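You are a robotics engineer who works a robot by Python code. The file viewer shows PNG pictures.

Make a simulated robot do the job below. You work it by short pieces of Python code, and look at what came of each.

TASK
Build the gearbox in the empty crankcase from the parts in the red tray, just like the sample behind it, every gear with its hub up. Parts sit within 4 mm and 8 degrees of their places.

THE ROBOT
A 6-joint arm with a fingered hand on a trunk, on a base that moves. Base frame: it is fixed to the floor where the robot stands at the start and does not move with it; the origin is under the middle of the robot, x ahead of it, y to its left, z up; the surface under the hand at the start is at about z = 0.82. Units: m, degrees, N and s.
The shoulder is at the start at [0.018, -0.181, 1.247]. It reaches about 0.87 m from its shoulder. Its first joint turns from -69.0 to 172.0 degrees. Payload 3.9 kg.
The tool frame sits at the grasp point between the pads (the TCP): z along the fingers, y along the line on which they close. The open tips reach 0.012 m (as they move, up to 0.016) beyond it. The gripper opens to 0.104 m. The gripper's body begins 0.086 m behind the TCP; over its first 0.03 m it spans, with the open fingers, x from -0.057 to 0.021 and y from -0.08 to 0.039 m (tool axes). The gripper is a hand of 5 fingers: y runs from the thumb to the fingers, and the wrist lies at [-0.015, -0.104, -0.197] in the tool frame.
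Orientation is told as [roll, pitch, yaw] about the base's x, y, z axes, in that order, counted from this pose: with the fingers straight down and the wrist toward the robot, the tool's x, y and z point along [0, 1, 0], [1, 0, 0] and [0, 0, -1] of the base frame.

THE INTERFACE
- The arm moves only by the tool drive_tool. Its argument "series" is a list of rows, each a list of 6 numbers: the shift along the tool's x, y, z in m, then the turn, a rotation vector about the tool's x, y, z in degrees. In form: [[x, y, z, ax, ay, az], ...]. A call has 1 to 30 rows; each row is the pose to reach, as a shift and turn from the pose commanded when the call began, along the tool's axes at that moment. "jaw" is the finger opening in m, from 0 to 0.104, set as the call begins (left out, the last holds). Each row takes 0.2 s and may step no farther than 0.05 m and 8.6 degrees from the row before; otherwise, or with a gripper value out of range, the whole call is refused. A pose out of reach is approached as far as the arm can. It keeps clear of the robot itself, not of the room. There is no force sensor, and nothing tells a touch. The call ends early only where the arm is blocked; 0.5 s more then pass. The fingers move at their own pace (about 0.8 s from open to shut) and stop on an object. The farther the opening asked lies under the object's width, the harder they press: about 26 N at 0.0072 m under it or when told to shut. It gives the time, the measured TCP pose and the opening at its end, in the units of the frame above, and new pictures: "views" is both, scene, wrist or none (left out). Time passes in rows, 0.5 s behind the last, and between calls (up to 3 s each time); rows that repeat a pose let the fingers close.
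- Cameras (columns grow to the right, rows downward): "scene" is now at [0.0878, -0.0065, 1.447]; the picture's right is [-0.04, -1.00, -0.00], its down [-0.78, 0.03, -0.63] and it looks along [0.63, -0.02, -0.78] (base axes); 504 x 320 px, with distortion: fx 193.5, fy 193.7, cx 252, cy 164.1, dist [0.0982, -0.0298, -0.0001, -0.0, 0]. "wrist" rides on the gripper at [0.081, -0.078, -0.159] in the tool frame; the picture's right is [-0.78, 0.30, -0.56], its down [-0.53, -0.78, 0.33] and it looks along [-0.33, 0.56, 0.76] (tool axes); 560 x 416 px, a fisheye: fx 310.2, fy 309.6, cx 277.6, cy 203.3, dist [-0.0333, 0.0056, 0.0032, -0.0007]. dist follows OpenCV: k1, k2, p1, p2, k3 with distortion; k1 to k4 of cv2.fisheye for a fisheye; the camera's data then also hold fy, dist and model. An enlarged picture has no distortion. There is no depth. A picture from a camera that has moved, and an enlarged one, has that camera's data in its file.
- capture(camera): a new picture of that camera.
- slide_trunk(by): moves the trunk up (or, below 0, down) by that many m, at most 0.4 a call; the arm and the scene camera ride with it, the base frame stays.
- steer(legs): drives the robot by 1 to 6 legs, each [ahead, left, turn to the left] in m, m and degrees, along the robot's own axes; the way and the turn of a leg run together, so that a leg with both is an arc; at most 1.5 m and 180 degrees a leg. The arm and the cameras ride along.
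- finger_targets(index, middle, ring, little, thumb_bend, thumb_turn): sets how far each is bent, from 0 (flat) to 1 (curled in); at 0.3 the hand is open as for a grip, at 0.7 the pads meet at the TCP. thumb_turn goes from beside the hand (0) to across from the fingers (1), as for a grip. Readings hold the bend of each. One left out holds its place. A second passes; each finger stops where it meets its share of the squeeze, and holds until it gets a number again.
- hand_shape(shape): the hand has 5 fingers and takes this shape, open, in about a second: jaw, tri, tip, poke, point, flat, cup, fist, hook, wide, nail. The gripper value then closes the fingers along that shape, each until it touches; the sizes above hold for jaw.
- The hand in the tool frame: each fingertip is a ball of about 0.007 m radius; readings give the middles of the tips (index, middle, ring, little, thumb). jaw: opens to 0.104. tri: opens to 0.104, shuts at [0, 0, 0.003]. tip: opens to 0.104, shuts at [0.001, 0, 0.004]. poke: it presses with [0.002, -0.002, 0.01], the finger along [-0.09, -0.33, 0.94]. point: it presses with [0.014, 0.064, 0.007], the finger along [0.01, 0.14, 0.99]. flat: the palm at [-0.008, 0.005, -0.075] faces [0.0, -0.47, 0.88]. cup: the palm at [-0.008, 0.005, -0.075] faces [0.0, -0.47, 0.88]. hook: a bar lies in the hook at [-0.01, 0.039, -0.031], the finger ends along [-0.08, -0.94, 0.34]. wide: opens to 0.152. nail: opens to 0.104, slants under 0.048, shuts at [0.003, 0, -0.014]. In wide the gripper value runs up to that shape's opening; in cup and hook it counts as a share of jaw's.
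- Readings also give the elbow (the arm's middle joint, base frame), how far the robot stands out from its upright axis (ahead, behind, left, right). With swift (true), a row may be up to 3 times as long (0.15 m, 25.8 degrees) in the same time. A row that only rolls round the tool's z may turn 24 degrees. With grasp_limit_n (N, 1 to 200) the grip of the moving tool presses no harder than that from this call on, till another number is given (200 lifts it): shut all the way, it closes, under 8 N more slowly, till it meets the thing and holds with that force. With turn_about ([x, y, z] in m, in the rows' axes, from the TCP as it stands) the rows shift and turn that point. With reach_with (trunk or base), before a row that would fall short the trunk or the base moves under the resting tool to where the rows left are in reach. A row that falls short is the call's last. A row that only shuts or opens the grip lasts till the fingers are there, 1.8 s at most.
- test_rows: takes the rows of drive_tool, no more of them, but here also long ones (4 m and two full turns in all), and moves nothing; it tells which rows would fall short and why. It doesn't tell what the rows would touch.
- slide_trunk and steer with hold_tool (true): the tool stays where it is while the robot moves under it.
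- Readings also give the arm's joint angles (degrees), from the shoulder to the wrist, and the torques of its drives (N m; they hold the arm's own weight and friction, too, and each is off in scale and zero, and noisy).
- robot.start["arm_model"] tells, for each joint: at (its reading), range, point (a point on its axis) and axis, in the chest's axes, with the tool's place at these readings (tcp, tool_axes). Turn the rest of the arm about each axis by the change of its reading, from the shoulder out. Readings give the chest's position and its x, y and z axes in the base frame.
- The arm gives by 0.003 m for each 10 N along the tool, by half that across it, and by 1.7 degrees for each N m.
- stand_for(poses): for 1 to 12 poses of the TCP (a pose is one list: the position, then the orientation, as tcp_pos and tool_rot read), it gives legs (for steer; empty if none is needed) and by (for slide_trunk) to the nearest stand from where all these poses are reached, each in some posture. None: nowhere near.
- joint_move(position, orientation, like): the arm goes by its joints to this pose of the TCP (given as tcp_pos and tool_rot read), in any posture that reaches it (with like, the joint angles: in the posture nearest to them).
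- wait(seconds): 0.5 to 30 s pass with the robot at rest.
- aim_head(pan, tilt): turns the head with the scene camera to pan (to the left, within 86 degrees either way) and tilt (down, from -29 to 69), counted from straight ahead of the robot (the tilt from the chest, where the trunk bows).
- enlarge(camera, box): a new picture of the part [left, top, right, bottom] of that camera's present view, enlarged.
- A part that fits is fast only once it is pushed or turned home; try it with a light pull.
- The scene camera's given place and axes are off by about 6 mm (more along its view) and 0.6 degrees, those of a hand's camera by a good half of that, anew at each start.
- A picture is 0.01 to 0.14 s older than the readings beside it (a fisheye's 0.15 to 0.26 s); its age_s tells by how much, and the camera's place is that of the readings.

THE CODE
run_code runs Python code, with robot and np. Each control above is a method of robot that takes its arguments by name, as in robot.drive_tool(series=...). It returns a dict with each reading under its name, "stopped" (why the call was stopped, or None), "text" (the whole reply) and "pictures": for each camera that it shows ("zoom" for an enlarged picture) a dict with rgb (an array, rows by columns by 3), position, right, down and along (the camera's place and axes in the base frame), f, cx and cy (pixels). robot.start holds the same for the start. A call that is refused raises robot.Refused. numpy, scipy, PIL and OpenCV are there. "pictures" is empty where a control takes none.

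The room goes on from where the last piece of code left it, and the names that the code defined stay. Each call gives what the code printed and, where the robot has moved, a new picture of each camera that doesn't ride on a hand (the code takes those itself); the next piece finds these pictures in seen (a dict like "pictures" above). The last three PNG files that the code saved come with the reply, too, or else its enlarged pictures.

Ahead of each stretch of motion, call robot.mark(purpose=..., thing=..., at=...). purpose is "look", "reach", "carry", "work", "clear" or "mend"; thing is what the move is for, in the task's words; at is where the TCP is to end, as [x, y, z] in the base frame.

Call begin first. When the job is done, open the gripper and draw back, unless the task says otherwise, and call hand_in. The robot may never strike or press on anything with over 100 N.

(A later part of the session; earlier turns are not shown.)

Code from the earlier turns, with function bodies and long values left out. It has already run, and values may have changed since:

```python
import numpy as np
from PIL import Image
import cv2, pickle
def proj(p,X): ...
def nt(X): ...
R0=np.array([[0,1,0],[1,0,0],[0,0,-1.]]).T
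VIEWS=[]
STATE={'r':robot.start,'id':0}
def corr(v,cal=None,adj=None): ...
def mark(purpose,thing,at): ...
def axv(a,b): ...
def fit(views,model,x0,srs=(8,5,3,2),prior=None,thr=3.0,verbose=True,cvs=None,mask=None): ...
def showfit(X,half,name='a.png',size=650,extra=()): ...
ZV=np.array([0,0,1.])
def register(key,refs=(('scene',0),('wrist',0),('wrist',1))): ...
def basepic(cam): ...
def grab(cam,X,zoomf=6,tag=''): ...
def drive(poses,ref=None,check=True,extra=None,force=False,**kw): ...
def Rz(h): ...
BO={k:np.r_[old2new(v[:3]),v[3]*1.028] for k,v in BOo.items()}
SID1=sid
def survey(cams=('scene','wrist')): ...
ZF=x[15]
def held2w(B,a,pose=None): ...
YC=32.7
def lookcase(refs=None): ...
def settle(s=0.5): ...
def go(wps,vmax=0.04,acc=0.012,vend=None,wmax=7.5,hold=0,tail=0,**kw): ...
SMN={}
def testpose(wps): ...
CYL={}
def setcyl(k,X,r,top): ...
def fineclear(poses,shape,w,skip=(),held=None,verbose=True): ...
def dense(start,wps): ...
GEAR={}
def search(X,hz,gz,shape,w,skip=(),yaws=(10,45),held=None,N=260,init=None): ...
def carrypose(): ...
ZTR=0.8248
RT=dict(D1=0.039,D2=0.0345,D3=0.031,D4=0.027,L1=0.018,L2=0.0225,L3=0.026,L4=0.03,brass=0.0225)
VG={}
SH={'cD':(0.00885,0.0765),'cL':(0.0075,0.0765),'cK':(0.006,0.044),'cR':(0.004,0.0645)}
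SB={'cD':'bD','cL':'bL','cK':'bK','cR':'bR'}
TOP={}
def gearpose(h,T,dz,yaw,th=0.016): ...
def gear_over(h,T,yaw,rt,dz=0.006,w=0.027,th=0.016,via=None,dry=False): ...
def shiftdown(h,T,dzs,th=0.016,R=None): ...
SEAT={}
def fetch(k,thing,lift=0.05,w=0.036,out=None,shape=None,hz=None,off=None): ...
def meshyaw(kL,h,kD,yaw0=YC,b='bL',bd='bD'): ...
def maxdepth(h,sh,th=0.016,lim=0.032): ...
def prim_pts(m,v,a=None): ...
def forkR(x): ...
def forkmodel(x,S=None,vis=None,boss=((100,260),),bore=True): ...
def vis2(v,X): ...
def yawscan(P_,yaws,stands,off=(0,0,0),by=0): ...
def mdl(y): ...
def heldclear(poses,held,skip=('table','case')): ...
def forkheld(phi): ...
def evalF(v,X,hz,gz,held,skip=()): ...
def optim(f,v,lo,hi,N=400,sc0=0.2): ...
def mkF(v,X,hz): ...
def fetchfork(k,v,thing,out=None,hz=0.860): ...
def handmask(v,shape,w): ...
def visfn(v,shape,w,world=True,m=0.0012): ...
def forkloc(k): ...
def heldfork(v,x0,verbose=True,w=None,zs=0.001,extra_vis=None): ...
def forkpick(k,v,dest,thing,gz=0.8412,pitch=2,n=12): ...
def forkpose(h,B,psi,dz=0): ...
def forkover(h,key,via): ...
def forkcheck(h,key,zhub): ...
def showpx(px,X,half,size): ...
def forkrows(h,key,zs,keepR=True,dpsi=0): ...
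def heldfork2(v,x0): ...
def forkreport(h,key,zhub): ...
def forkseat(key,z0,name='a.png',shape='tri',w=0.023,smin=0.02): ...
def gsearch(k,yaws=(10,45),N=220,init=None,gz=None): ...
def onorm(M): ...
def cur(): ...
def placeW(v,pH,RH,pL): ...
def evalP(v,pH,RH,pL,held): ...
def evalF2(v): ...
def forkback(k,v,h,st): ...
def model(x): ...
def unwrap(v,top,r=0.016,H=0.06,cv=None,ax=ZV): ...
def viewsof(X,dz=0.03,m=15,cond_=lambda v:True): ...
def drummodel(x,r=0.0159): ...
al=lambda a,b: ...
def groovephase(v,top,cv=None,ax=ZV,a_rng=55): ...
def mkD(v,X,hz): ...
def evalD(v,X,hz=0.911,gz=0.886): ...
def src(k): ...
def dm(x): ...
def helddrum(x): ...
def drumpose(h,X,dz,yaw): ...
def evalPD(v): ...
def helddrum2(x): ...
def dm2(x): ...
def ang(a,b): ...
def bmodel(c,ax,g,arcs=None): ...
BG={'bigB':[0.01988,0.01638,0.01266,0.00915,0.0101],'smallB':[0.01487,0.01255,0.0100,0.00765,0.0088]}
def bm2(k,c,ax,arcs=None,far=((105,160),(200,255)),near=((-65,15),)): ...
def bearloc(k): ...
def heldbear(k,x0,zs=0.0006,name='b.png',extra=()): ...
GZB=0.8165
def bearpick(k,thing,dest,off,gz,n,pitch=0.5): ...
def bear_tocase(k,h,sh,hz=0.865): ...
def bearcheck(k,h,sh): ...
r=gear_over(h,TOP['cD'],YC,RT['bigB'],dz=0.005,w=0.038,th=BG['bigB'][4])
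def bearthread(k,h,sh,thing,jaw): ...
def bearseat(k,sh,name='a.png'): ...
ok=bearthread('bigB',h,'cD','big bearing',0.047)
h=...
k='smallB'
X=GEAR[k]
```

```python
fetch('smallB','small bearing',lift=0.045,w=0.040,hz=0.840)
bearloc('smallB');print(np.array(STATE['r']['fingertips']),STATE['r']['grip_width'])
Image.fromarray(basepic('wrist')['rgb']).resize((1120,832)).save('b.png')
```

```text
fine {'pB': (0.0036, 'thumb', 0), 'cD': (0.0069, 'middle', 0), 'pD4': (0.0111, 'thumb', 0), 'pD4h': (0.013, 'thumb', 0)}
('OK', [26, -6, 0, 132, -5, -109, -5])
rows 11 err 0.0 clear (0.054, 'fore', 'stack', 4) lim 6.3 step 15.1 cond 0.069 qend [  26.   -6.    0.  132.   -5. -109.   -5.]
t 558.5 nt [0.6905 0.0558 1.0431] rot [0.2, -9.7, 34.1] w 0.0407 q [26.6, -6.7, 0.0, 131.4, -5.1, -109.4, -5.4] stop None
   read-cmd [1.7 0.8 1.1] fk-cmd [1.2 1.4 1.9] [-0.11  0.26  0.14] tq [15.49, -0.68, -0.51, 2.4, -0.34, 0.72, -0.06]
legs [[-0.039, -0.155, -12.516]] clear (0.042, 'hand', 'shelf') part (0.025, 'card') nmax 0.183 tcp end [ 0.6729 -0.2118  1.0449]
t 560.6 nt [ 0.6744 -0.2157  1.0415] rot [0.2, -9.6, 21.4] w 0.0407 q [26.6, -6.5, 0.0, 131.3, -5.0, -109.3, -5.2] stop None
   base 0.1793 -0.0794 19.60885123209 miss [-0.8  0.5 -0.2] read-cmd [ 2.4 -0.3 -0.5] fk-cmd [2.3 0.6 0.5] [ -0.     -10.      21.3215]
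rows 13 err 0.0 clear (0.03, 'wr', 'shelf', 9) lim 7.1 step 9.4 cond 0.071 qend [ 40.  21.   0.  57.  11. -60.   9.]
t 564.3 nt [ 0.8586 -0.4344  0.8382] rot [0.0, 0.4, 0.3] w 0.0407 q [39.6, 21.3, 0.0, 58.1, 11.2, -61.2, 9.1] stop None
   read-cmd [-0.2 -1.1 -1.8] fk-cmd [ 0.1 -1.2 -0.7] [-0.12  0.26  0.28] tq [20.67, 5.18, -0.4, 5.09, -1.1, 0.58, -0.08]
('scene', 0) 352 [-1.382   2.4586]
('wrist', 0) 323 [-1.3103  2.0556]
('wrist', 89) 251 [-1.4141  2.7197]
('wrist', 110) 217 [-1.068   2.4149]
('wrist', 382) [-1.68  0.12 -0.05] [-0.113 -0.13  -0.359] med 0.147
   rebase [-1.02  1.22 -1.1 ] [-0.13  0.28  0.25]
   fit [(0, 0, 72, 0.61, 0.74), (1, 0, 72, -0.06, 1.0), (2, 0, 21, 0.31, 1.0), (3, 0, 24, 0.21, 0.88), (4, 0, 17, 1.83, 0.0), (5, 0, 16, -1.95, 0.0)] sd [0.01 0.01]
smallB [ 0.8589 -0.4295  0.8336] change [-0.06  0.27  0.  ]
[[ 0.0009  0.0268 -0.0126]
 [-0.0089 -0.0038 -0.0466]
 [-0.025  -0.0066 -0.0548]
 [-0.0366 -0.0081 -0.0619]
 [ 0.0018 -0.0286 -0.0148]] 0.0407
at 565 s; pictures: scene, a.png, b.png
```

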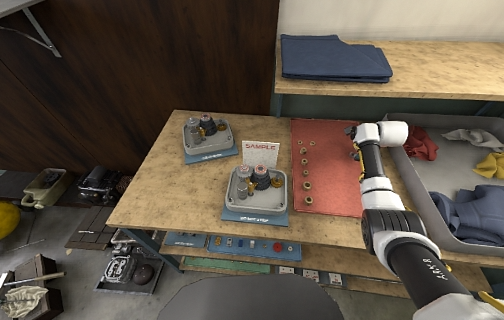

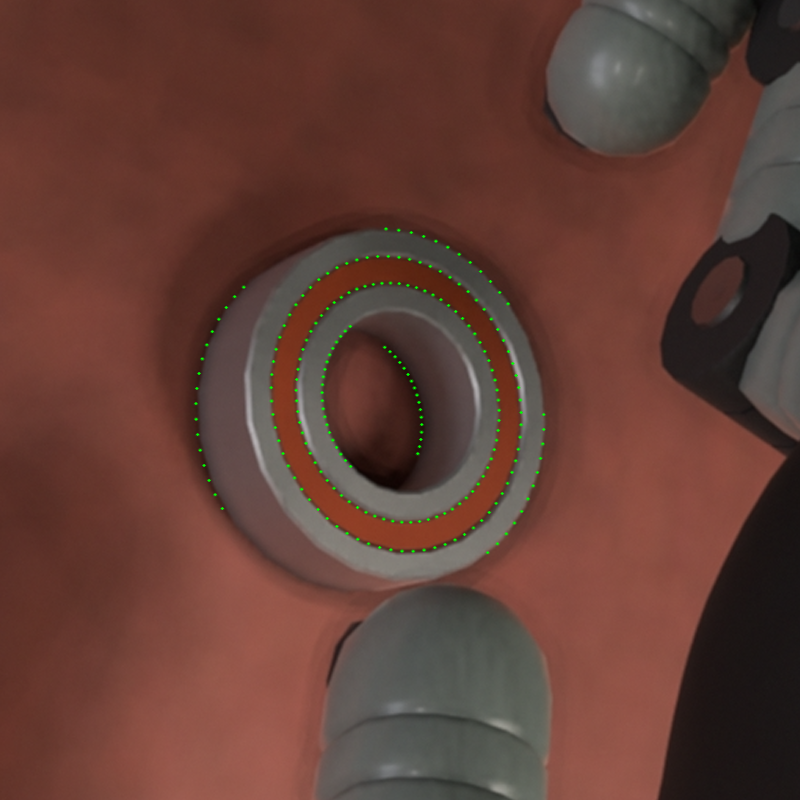

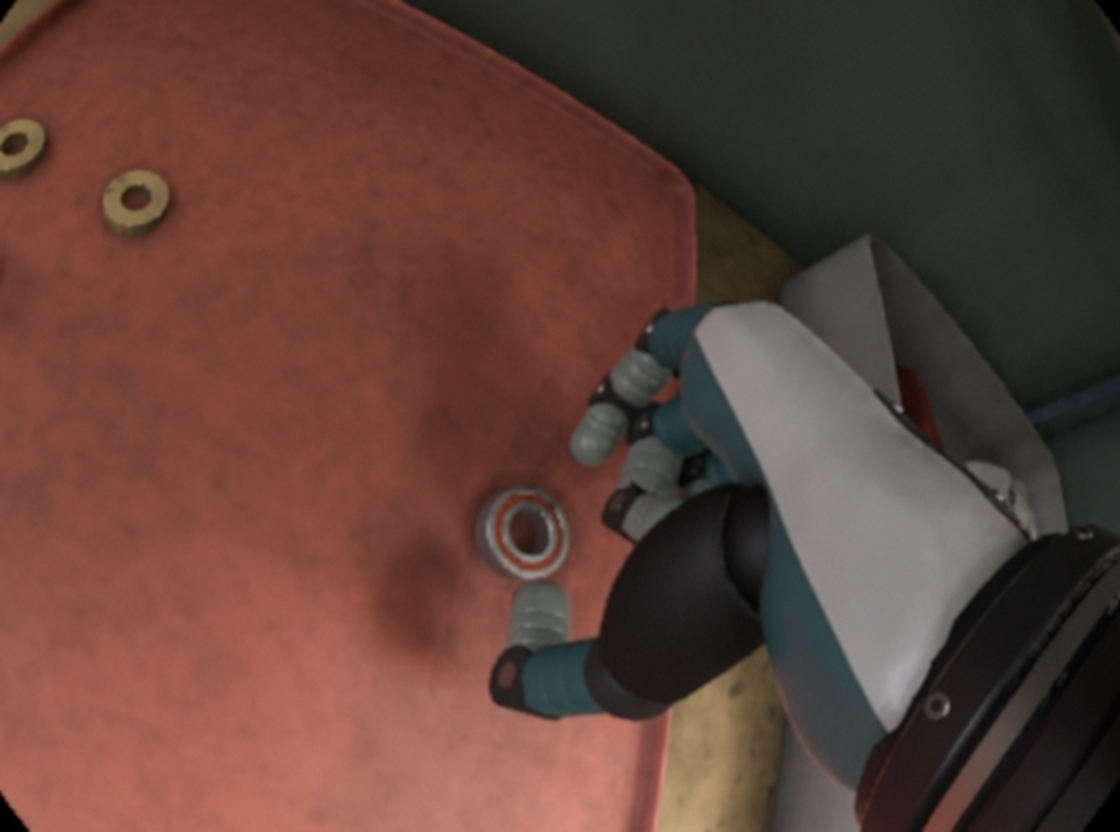

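```python
BG['smallB'][4]=0.0081;BG['smallB'][1]-=0.00006;GEAR['smallB'][2]=ZTR+0.0081
w=VIEWS[[i for i,v_ in enumerate(VIEWS) if v_.get('tag')=='pick'][-1]];X=GEAR['smallB']
x=fit([w],lambda x:bm2('smallB',np.r_[x[:2],X[2]],ZV),X[:2],srs=(5,3,2),thr=1.5);GEAR['smallB']=np.r_[x,X[2]];print(nt(GEAR['smallB']))
h=bearpick('smallB','small bearing',TOP['cL']+[0,0,-0.019],(0.0027,-0.0006),0.8168,14,pitch=1.0)
```

```text
fit [(0, 0, 72, -0.18, 1.0), (1, 0, 72, -0.38, 1.0), (2, 0, 21, 0.26, 1.0), (3, 0, 24, -0.39, 0.88), (4, 0, 17, -0.55, 0.82), (5, 0, 17, 0.39, 0.94)] sd [0.01 0.01]
[ 0.8591 -0.4299  0.8329]
rows 4 err 0.0 clear (0.035, 'hand', 'table', 3) lim 43.5 step 2.1 cond 0.083 qend [ 39.  21.   0.  54.  10. -56.   9.]
t 565.9 nt [ 0.8604 -0.4348  0.817 ] rot [0.0, -0.8, 0.0] w 0.0407 q [39.1, 20.6, 0.0, 54.8, 10.3, -56.3, 9.6] stop None
   read-cmd [ 1.3 -1.9  0.2] fk-cmd [ 1.7 -2.2  1.9] [-0.06  0.11 -0.22] tq [20.1, 4.5, -0.54, 4.88, -1.2, 0.56, -0.07]
t 567.0 nt [ 0.8617 -0.4359  0.8173] rot [0.0, -0.8, 0.0] w 0.0255 q [39.1, 20.6, 0.0, 54.7, 10.2, -56.2, 9.6] stop None
   read-cmd [ 2.8 -2.7  0.5] fk-cmd [ 1.8 -2.7  1.5] [-0.15  0.09 -0.24] tq [20.71, 4.53, -0.44, 4.89, -1.23, 0.78, -0.07]
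   tips [[0.003, 0.0176, -0.0139], [-0.009, -0.004, -0.0491], [0.0032, -0.0227, -0.0157]] [0.72, 0.94, 0.96, 0.98, 0.5, 1.0]
   squeezed 0.0234 0.0388 21.16
t 568.7 nt [ 0.861  -0.4347  0.8367] rot [-0.1, -0.8, 0.0] w 0.0233 q [38.7, 21.2, 0.0, 58.8, 10.5, -59.9, 10.1] stop None
   read-cmd [ 1.9 -1.7 -0.1] fk-cmd [ 0.5 -2.1  0.8] [-0.17  0.08 -0.21] tq [21.7, 4.96, -0.54, 4.67, -1.11, 0.66, -0.13]
   lifted 0.0233 [[0.002, 0.0178, -0.0145], [0.0022, -0.021, -0.0156]] 21.18
   fit [(0, 0, 71, 0.15, 0.96), (1, 0, 72, -0.21, 0.96), (2, 0, 21, 0.31, 0.9), (3, 0, 20, -0.27, 0.65), (4, 0, 17, -0.11, 1.0), (5, 0, 17, 0.16, 1.0)] sd [0.06 0.06 0.11 2.   1.97]
   in hand (y,x,up) [-0.34  3.53 15.54] tilt [ 0.67 -0.32]
at 569 s; pictures: scene, b.png
```

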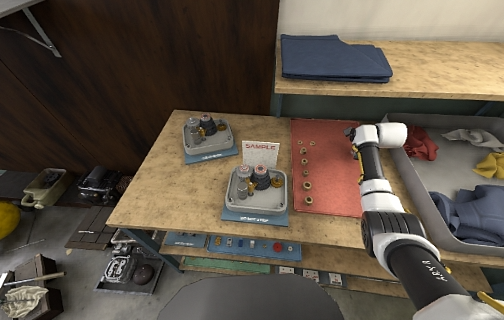

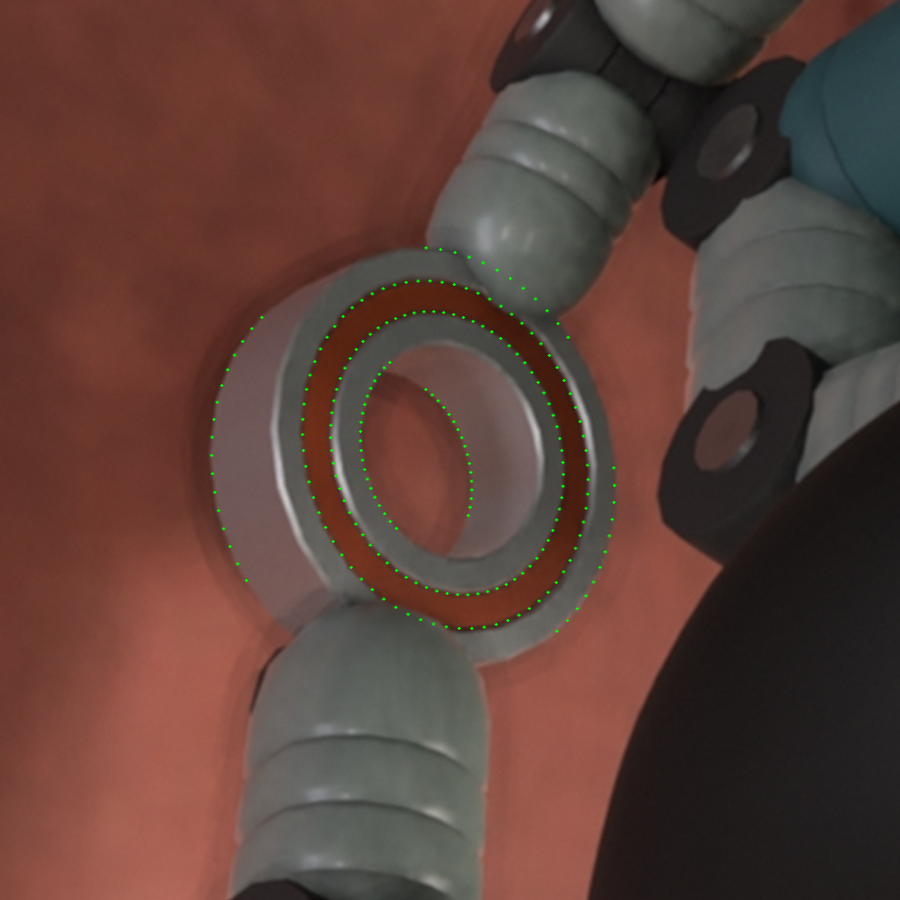

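```python
h=bear_tocase('smallB',h,'cL',hz=0.865)
YS=28
gear_over(h,TOP['cL'],YS,RT['smallB'],dz=0.005,w=0.028,th=BG['smallB'][4],dry=True)
fineclear([gearpose(h,TOP['cL'],-0.0132,YS,0.0081)],'nail',0.040)
```

```text
fine {}
rows 13 err 0.0 clear (0.03, 'wr', 'shelf', 2) lim 6.2 step 10.3 cond 0.069 qend [  26.   -6.    0.  132.   -5. -109.   -5.]
t 572.3 nt [ 0.6743 -0.2187  1.0435] rot [0.1, -9.8, 21.2] w 0.0228 q [26.6, -5.3, 0.0, 131.5, -3.9, -109.3, -4.4] stop None
   read-cmd [ 1.7 -2.4  1.5] fk-cmd [ 2.9 -1.6  3.5] [-0.02  0.02 -0.05] tq [15.9, -0.27, -0.4, 2.52, -0.35, 0.77, -0.05]
legs [[0.039, 0.154, 12.685]] clear (0.039, 'hand', 'shelf') part (0.029, 'card') nmax 0.183 tcp end [0.6904 0.0543 1.0465]
t 574.4 nt [0.6915 0.0565 1.0442] rot [0.3, -9.8, 34.0] w 0.0228 q [26.7, -5.3, 0.0, 131.4, -3.9, -109.4, -4.3] stop None
   base 0.1768 0.0829 32.283204759029175 miss [-1.7  2.6 -0. ] read-cmd [ 3.2 -0.4  2.2] fk-cmd [ 3.3 -0.7  3. ] [ -0.     -10.      33.9954]
0.0228
('wrist', 390) ('scene', 0) 318 [ 0.8027 -2.1534]
('wrist', 390) ('wrist', 8) 299 [ 0.7969 -2.2027]
('wrist', 390) [ 3.73 -0.11  1.01] [-0.068 -0.166  0.151] med 0.062
   rebase [ 2.52 -1.64  1.18] [ 0.12  0.19 -0.06]
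   fit [(0, 0, 11, 0.46, 0.82), (1, 0, 27, 0.03, 0.85)] sd [0.07 0.05]
   top cL -bore [ 0.39  0.7  76.5 ] change [0.54 0.15 0.  ]
   fit [(0, 0, 71, 0.37, 0.89), (1, 0, 72, -0.19, 1.0), (2, 0, 21, 0.13, 0.9), (3, 0, 17, -0.53, 0.71), (4, 0, 17, -0.15, 1.0), (5, 0, 17, 0.17, 1.0)] sd [0.06 0.06 0.12 2.01 2.04]
   in hand (y,x,up) [ 0.09  3.33 15.63] tilt [ 1.42 -0.65]
   fine {'cL': (0.004, 'held', 73)}
rows 12 err 0.0 clear (0.077, 'fore', 'stack', 3) part (0.047, 'card', 0) lim 7.4 step 10.9 cond 0.074 q [ 58. -13.   0.  46. -17. -65.  14.]
   fine {'pM': (0.0031, 'thumb', 0), 'cL': (0.0036, 'middle', 0), 'pL4': (0.0061, 'thumb', 0), 'pL4h': (0.0072, 'thumb', 0), 'pB': (0.0118, 'ring', 0)}
at 575 s; pictures: scene, a.png, b.png
```

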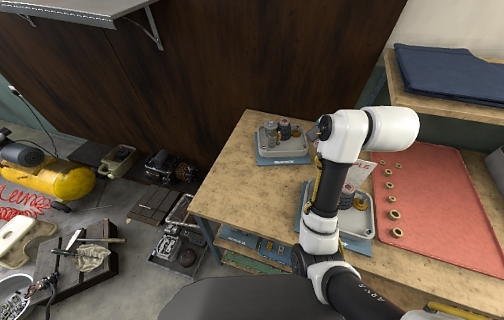

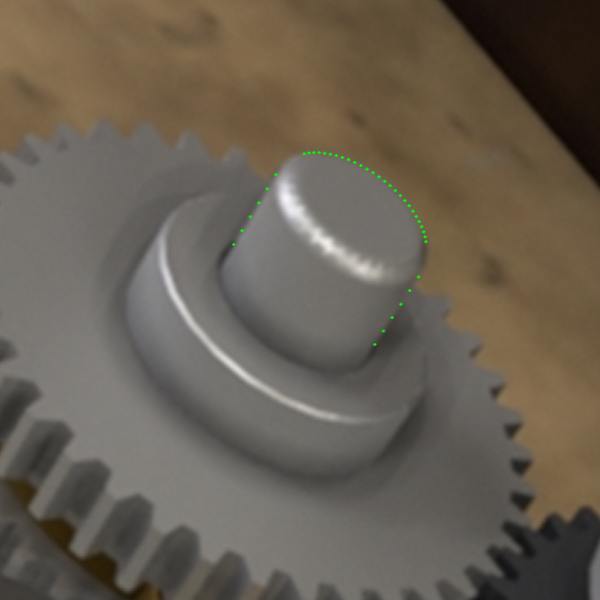

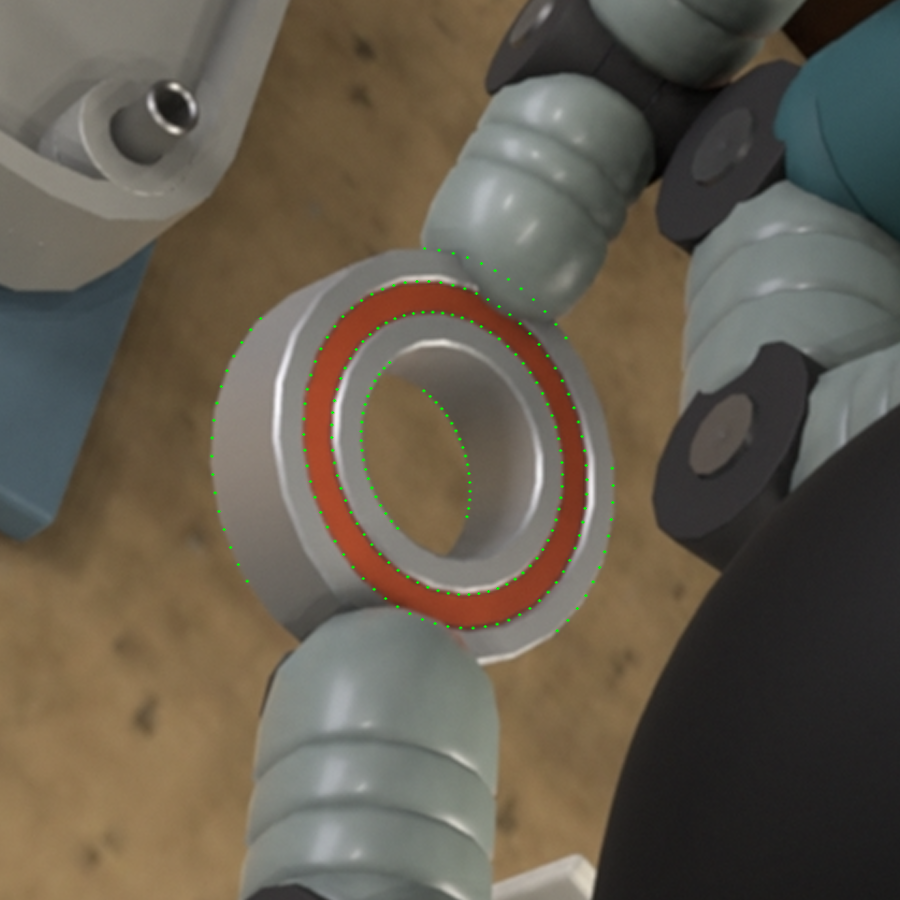

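```python
YS=YC
r=gear_over(h,TOP['cL'],YS,RT['smallB'],dz=0.005,w=0.028,th=BG['smallB'][4]);print(r['grip_width'])
h=bearcheck('smallB',h,'cL')
fineclear(shiftdown(h,TOP['cL'],(-0.0132,),BG['smallB'][4]),'nail',0.039)
```

```text
fine {'cL': (0.004, 'held', 73)}
rows 12 err 0.0 clear (0.074, 'fore', 'stack', 3) part (0.047, 'card', 0) lim 7.3 step 10.7 cond 0.073 q [ 58. -12.   0.  47. -13. -65.   8.]
rows 12 err 0.0 clear (0.074, 'fore', 'stack', 3) lim 7.3 step 10.7 cond 0.073 qend [ 58. -12.   0.  47. -13. -65.   8.]
t 577.7 nt [0.8871 0.2381 0.9411] rot [-0.6, -1.5, 32.8] w 0.0224 q [57.1, -12.3, 0.0, 47.9, -13.2, -65.6, 8.3] stop None
   read-cmd [-0.2  0.5  0.8] fk-cmd [0.2 2.2 1.3] [-0.03 -0.16  0.1 ] tq [25.34, -1.78, -0.48, 4.86, -1.2, 0.81, -0.06]
0.0224
('wrist', 392) ('scene', 0) 66 [-0.7928  1.23  ]
('wrist', 392) ('wrist', 8) 150 [-0.9151  1.2959]
('wrist', 392) [-1.8   1.32 -1.07] [0.216 0.116 0.082] med 0.055
   rebase [-1.8   0.18 -0.37] [ 0.15 -0.21  0.02]
   fit [(0, 0, 67, 0.26, 0.94), (1, 0, 72, -0.18, 0.99), (2, 0, 21, 0.44, 1.0), (3, 0, 17, -0.43, 0.88), (4, 0, 17, -0.2, 1.0), (5, 0, 16, 0.21, 1.0)] sd [0.06 0.06 0.12 2.1  2.04]
   in hand (y,x,up) [-0.1   3.43 15.49] tilt [ 0.85 -0.99]
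   bottom-top [-1.99  0.23  4.48] tilt [-0.5  -0.74]
   fine {'pM': (0.0031, 'thumb', 0), 'cL': (0.0038, 'middle', 0), 'pL4': (0.0061, 'thumb', 0), 'pL4h': (0.0067, 'thumb', 0), 'pB': (0.0121, 'ring', 0), 'cR': (0.0124, 'thumb', 0), 'pF2': (0.0138, 'thumb', 0)}
at 578 s; pictures: scene, b.png
```

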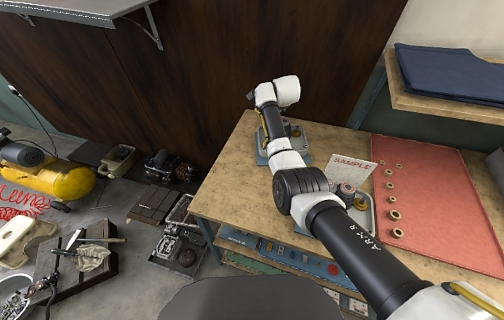

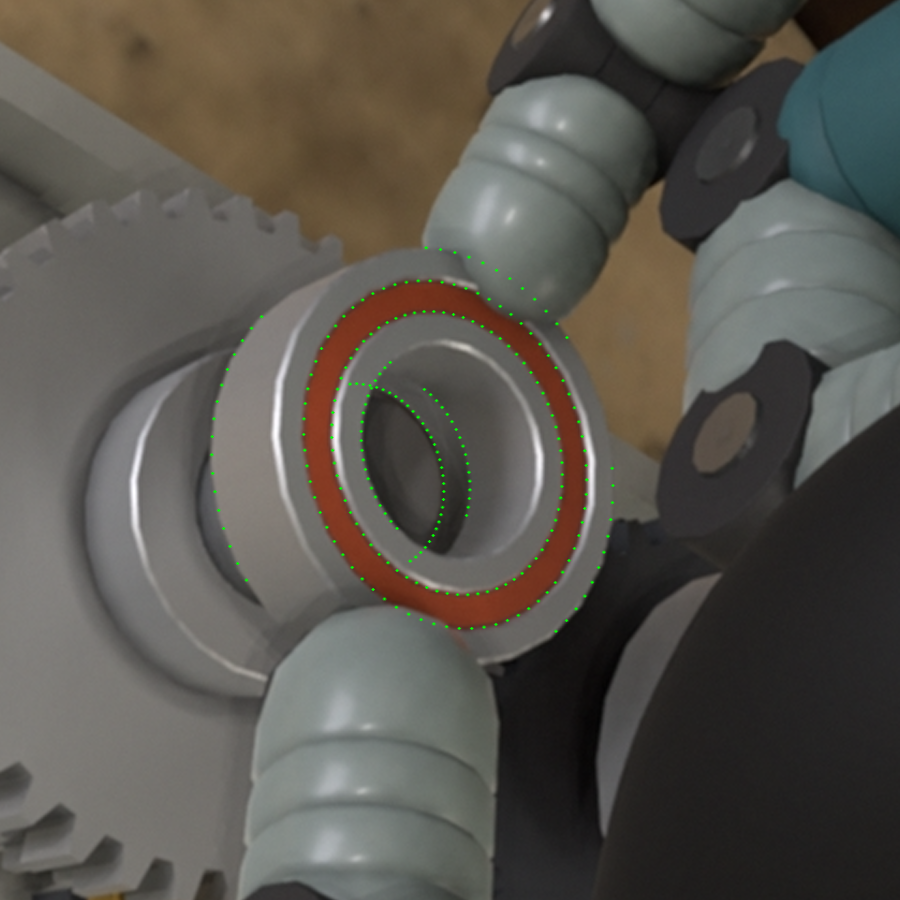

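```python
ok=bearthread('smallB',h,'cL','small bearing',0.040)
if ok: bearseat('smallB','cL')
else: h=bearcheck('smallB',h,'cL')
```

```text
rows 4 err 0.0 clear (0.086, 'hand', 'case', 3) lim 11.1 step 0.7 cond 0.077 qend [ 56. -12.   0.  47. -13. -64.   8.]
t 579.2 nt [0.8909 0.2373 0.9305] rot [-0.6, -1.5, 32.7] w 0.0221 q [57.2, -11.9, 0.0, 45.9, -13.0, -63.7, 8.6] stop None
   read-cmd [3.4 0.6 1. ] fk-cmd [3.1 1.4 2.3] [-0.15  0.09 -0.01] tq [25.66, -1.57, -0.34, 5.5, -1.27, 0.82, -0.1]
   torque change 0.28
rows 2 err 0.0 clear (0.079, 'hand', 'case', 1) lim 11.2 step 1.0 cond 0.076 qend [ 56. -12.   0.  46. -13. -63.   9.]
t 580.1 nt [0.8899 0.2366 0.924 ] rot [-0.7, -1.6, 32.7] w 0.022 q [56.7, -11.8, 0.0, 45.5, -13.1, -62.7, 8.7] stop None
   read-cmd [ 2.6 -0.3  1.7] fk-cmd [3.  0.4 2.9] [-0.12 -0.05 -0.03] tq [25.01, -1.29, -0.23, 4.24, -1.13, 0.43, -0.1]
   torque change -0.37
t 581.6 nt [0.8908 0.2365 0.9224] rot [-0.6, -1.5, 32.7] w 0.0415 q [56.7, -11.8, 0.0, 45.5, -13.1, -62.7, 8.7] stop None
   read-cmd [ 3.5 -0.2  0.1] fk-cmd [3.1 0.4 2.6] [-0.12 -0.04 -0.03] tq [25.72, -2.42, -0.28, 4.99, -1.17, 0.7, -0.08]
('wrist', 396) ('scene', 0) 65 [ 0.8102 -0.7684]
('wrist', 396) ('wrist', 8) 136 [ 0.8907 -0.8746]
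('wrist', 396) [ 1.41  0.33 -0.03] [-0.003 -0.042 -0.007] med 0.049
   rebase [ 0.69 -0.93  0.64] [0.01 0.04 0.02]
   fit [(0, 0, 49, 0.32, 0.98), (1, 0, 49, -0.11, 1.0), (2, 0, 22, -0.18, 0.95), (3, 0, 11, -0.12, 0.91)] sd [0.09 0.02 0.12 2.71 2.75]
   seated smallB xy [ 0.62 -0.36] top above floor 73.15 tilt [0.24 0.16]
at 582 s; pictures: scene, a.png
```

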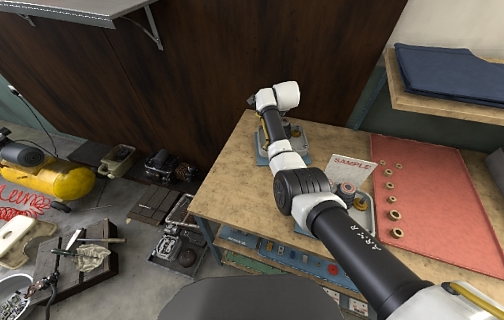

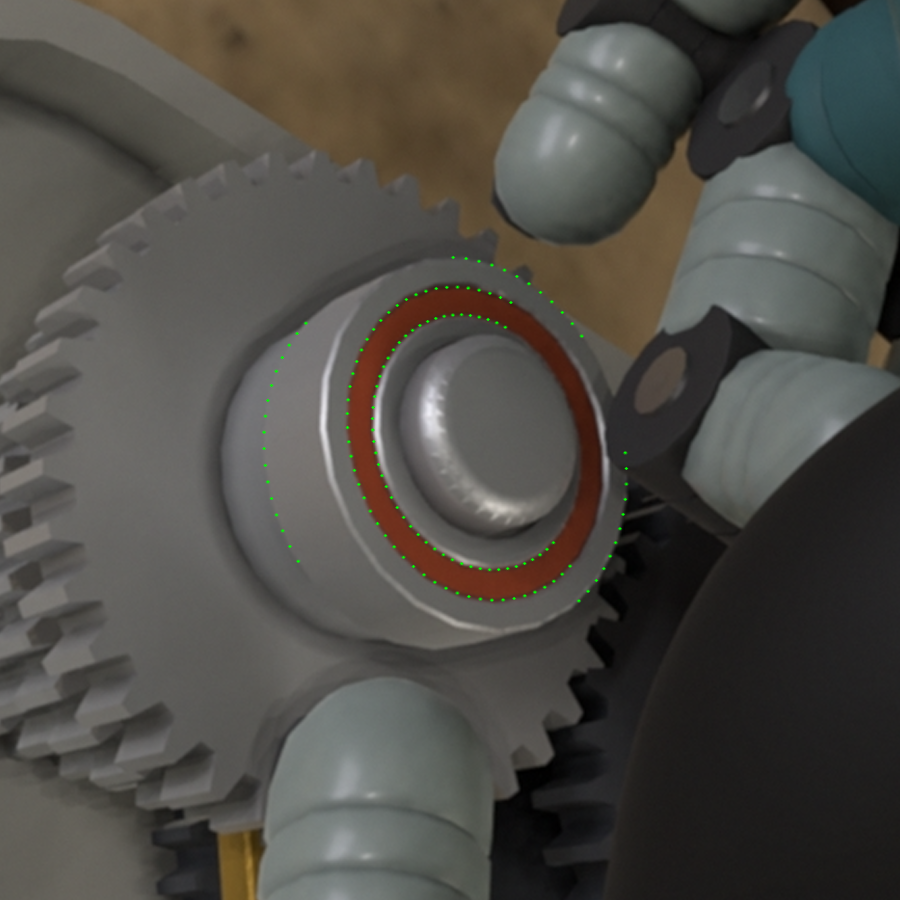

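```python
setcyl('pS',BO['bL'],0.015,ZF+0.073)
p,R=cur();W=[(p+[0,0,0.05],R,0.03),carrypose()]
fineclear(dense(cur(),W),'nail',0.041);print(testpose(W))
mark('clear','small bearing',carrypose()[0])
r=go(W,acc=0.01);assert not r['stopped'];settle();lookcase()
Cc=(BO['bM'][:3]+BO['bK'][:3])/2+[0,0.01,0.025]
vF=grab('wrist',Cc,2.2,'final');Image.fromarray(vF['rgb']).resize((1200,1200),Image.LANCZOS).save('a.png')
survey(('scene',));register(('scene',STATE['id']),(('scene',0),('wrist',SID1)))
vS=grab('scene',Cc,6,'final');Image.fromarray(vS['rgb']).resize((1260,800),Image.LANCZOS).save('b.png')
```

```text
fine {'pS': (0.0049, 'thumb', 0), 'pM': (0.0077, 'thumb', 0), 'cL': (0.0085, 'middle', 0), 'pL4h': (0.0099, 'thumb', 0), 'pL4': (0.0107, 'thumb', 0), 'cR': (0.0132, 'thumb', 0)}
('OK', [26, -6, 0, 132, -5, -108, -5])
rows 11 err 0.0 clear (0.076, 'fore', 'stack', 5) lim 6.5 step 15.4 cond 0.069 qend [  26.   -6.    0.  132.   -5. -108.   -5.]
t 585.2 nt [0.6904 0.0616 1.0425] rot [-0.1, -9.5, 33.8] w 0.0415 q [27.1, -7.7, 0.0, 130.5, -6.5, -109.1, -6.1] stop None
   read-cmd [1.2 1.9 0.5] fk-cmd [2.5 1.9 2.6] [-0.41  0.3  -0.15] tq [14.84, -1.41, -0.59, 2.51, -0.52, 0.93, -0.12]
('wrist', 398) ('scene', 0) 315 [ 0.5395 -0.0436]
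('wrist', 398) ('wrist', 8) 321 [0.6397 0.0387]
('wrist', 398) [-0.   -2.61  1.12] [-0.459 -0.03  -0.107] med 0.066
   rebase [ 0.9   1.03 -0.03] [-0.34  0.26 -0.19]
('scene', 398) ('scene', 0) 465 [0.0948 0.564 ]
('scene', 398) ('wrist', 8) 348 [0.1156 0.5549]
('scene', 398) [-0.38  0.55 -0.2 ] [ 0.007  0.021 -0.001] med 0.051
at 586 s; pictures: scene, a.png, b.png
```

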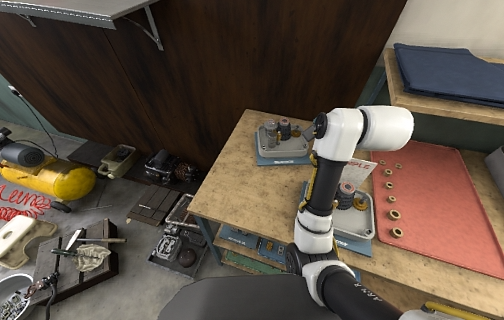

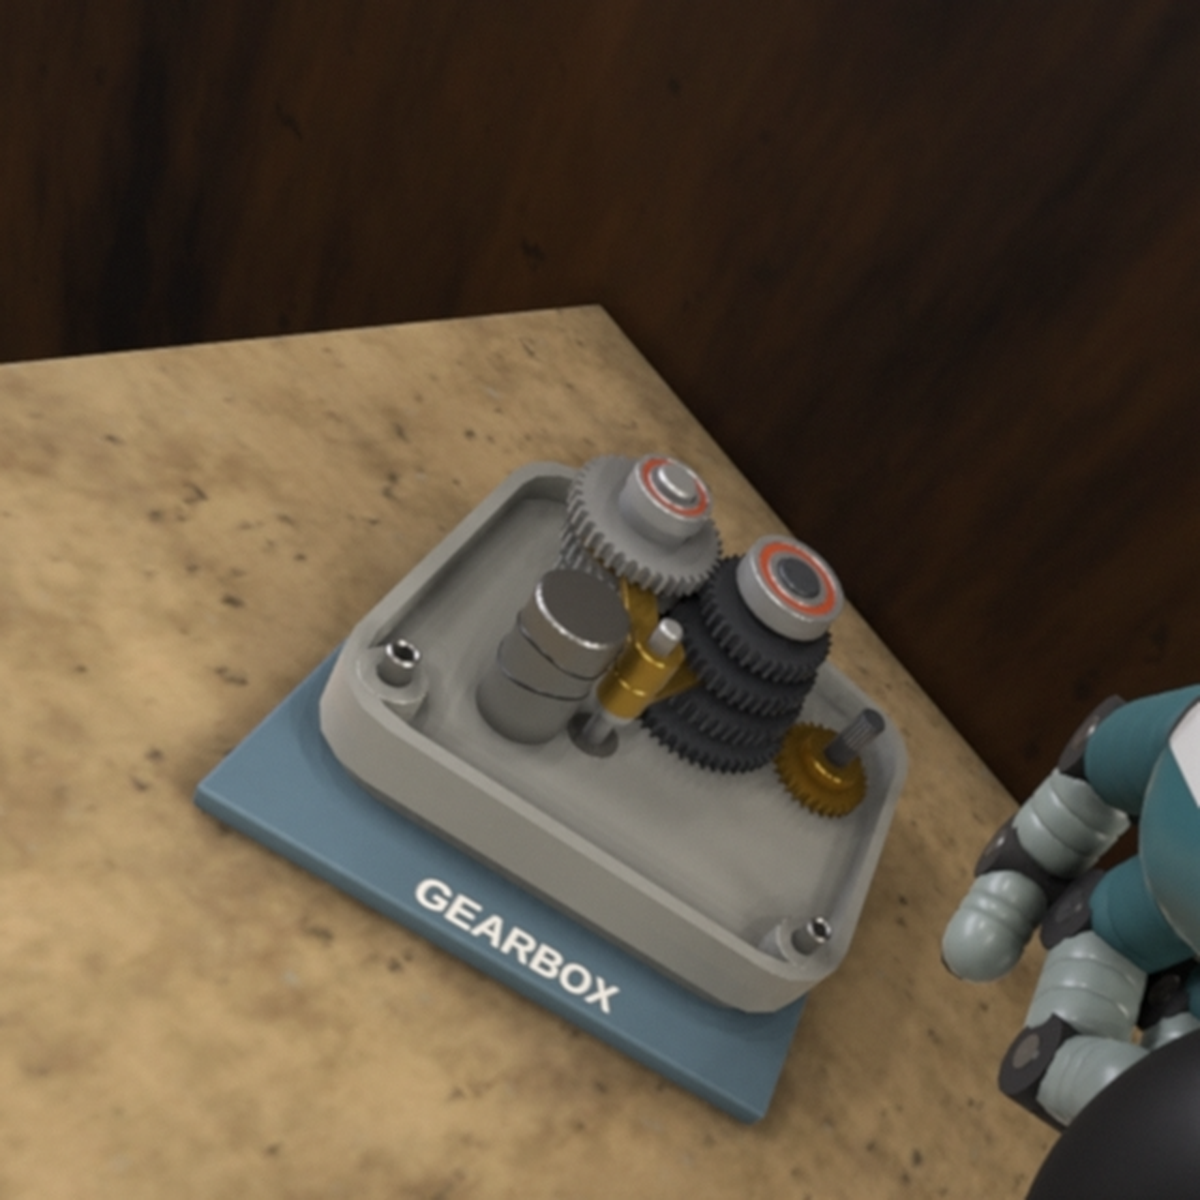

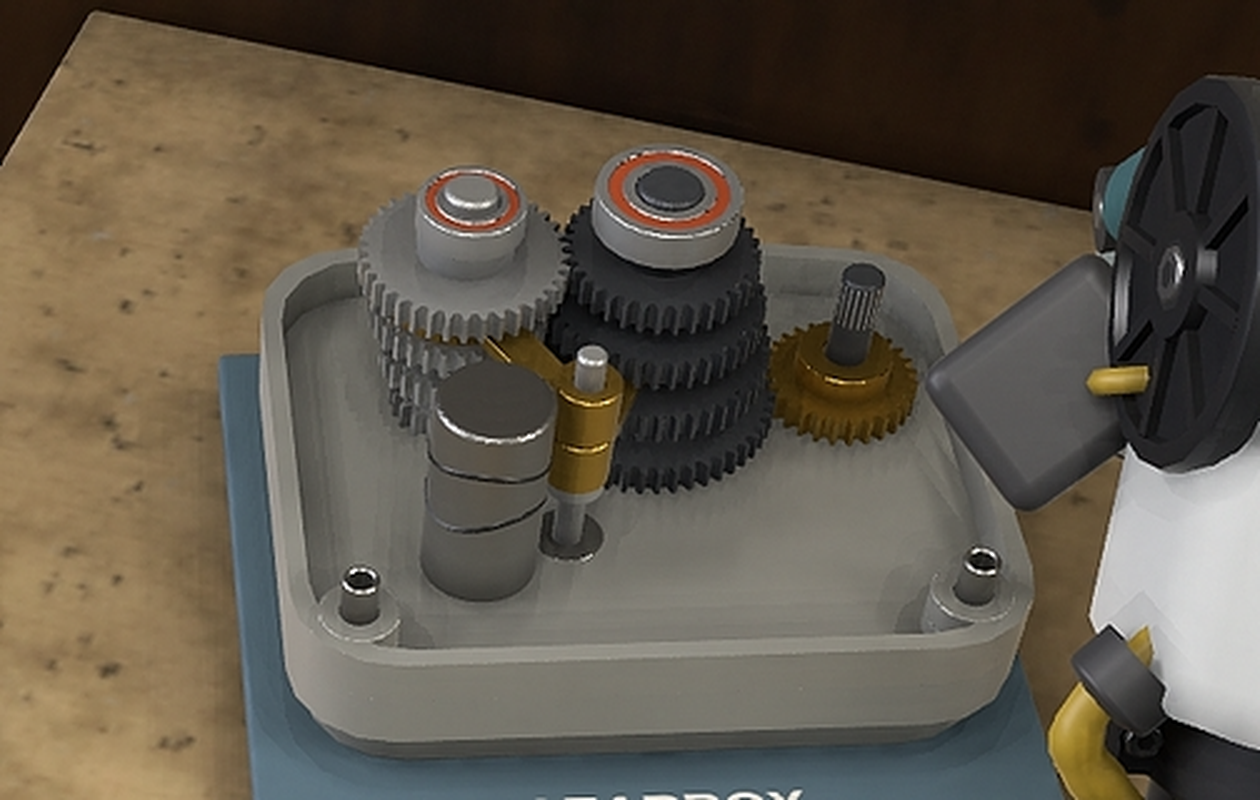

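```python
A_=np.array([BO['bL'][:2],BO['bD'][:2],BO['bM'][:2]]);B_=np.array([SMN['L'][:2],SMN['D'][:2],SMN['drum'][:2]])
Hm=(A_-A_.mean(0)).T@(B_-B_.mean(0));th_=np.arctan2(Hm[0,1]-Hm[1,0],Hm[0,0]+Hm[1,1]);R2=Rz(np.degrees(th_))[:2,:2];t2=B_.mean(0)-R2@A_.mean(0)
print(np.degrees(th_),((A_@R2.T+t2-B_)*1000).round(2))
W1=np.array(CYL['cW1'][:2]);W2=np.array(CYL['cW2'][:2])
CIR=[(BO['bL'][:2],76.5,7),(BO['bD'][:2],76.5,8.4),(BO['bL'][:2],72.3,14.9),(BO['bD'][:2],74.2,19.9),(BO['bR'][:2],65.8,3.7),(BO['bR'][:2],55.9,8.5),(BO['bR'][:2],40,8.5),(BO['bR'][:2],24,8.5),(BO['bK'][:2],44.5,5.6),(BO['bK'][:2],15.6,13.4),(BO['bK'][:2],7.8,22.1),(BO['bM'][:2],59.6,15.6),(W1,25.5,4.9),(W2,25.6,4.9)]
CIR+=[(BO['bD'][:2],8+16*i,RT['D%d'%(i+1)]*1000) for i in range(4)]+[(BO['bL'][:2],8+16*i,RT['L%d'%(i+1)]*1000) for i in range(4)]
def overlay(w,samp,size=1000,half=0.125):
    c=corr(w);f=(lambda p:R2@p+t2) if samp else (lambda p:p);X=np.r_[f(Cc[:2]-[0.015,0.01]),Cc[2]];u0=proj(c,X);sc=size/(2*half*w['f']/((X-c['position'])@c['along']))
    im=cv2.warpAffine(w['rgb'],np.array([[sc,0,size/2-sc*u0[0]],[0,sc,size*0.42-sc*u0[1]]]),(size,int(size*0.8)),flags=cv2.INTER_CUBIC)
    for p_,z_,r_ in CIR:
        P_=f(np.array(p_));d=c['position'][:2]-P_;a0=np.arctan2(d[1],d[0]);a=a0+np.radians(np.linspace(-75,75,13) if r_>16 and z_<60 or r_==8.5 else np.arange(0,360,30))
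        for q in (proj(c,np.c_[P_[0]+r_/1000*np.cos(a),P_[1]+r_/1000*np.sin(a),np.full(len(a),ZF+z_/1000)])-u0)*sc+[size/2,size*0.42]: cv2.circle(im,(int(q[0]*16),int(q[1]*16)),22,(0,255,0),-1,cv2.LINE_AA,4)
    return im
Xs=np.r_[R2@Cc[:2]+t2,Cc[2]];print(viewsof(Xs,0.03,100)[:12])
Image.fromarray(np.vstack([overlay(vS,False,1300),overlay(VIEWS[1],True,1300)])).save('a.png')
```

```text
-21.32757405017592 [[ 0.07 -0.07]
 [-0.03  0.09]
 [-0.04 -0.02]]
[(52, 0, 'w', np.float64(2.4), 220, 50), (0, 0, 'w', np.float64(1.8), 220, 50), (91, 3, 'w', np.float64(1.8), 234, 58), (24, 0, 'w', np.float64(1.7), 220, 50), (53, 0, 'w', np.float64(1.6), 220, 50), (1, 0, 's', np.float64(1.5), 187, 45), (73, 1, 'w', np.float64(1.5), 231, 54), (7, 0, 'w', np.float64(1.4), 220, 50), (15, 0, 'w', np.float64(1.3), 220, 50), (79, 1, 'w', np.float64(1.3), 231, 54), (14, 0, 's', np.float64(1.0), 187, 45)]
at 586 s; pictures: none, as the robot has not moved
```

View a.png

```text
The path a.png is not an absolute path, it should start with `/`. Maybe you meant /a.png?
```

```python
import os
print(os.getcwd())
Image.fromarray(overlay(vS,False,1300)).save('fin_mine.png');Image.fromarray(overlay(VIEWS[1],True,1300)).save('fin_sample.png');Image.fromarray(overlay(VIEWS[0],True,1300)).save('fin_sample_w.png')
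```

```text
/workdir/runs/start0
at 586 s; pictures: fin_mine.png, fin_sample.png, fin_sample_w.png
```

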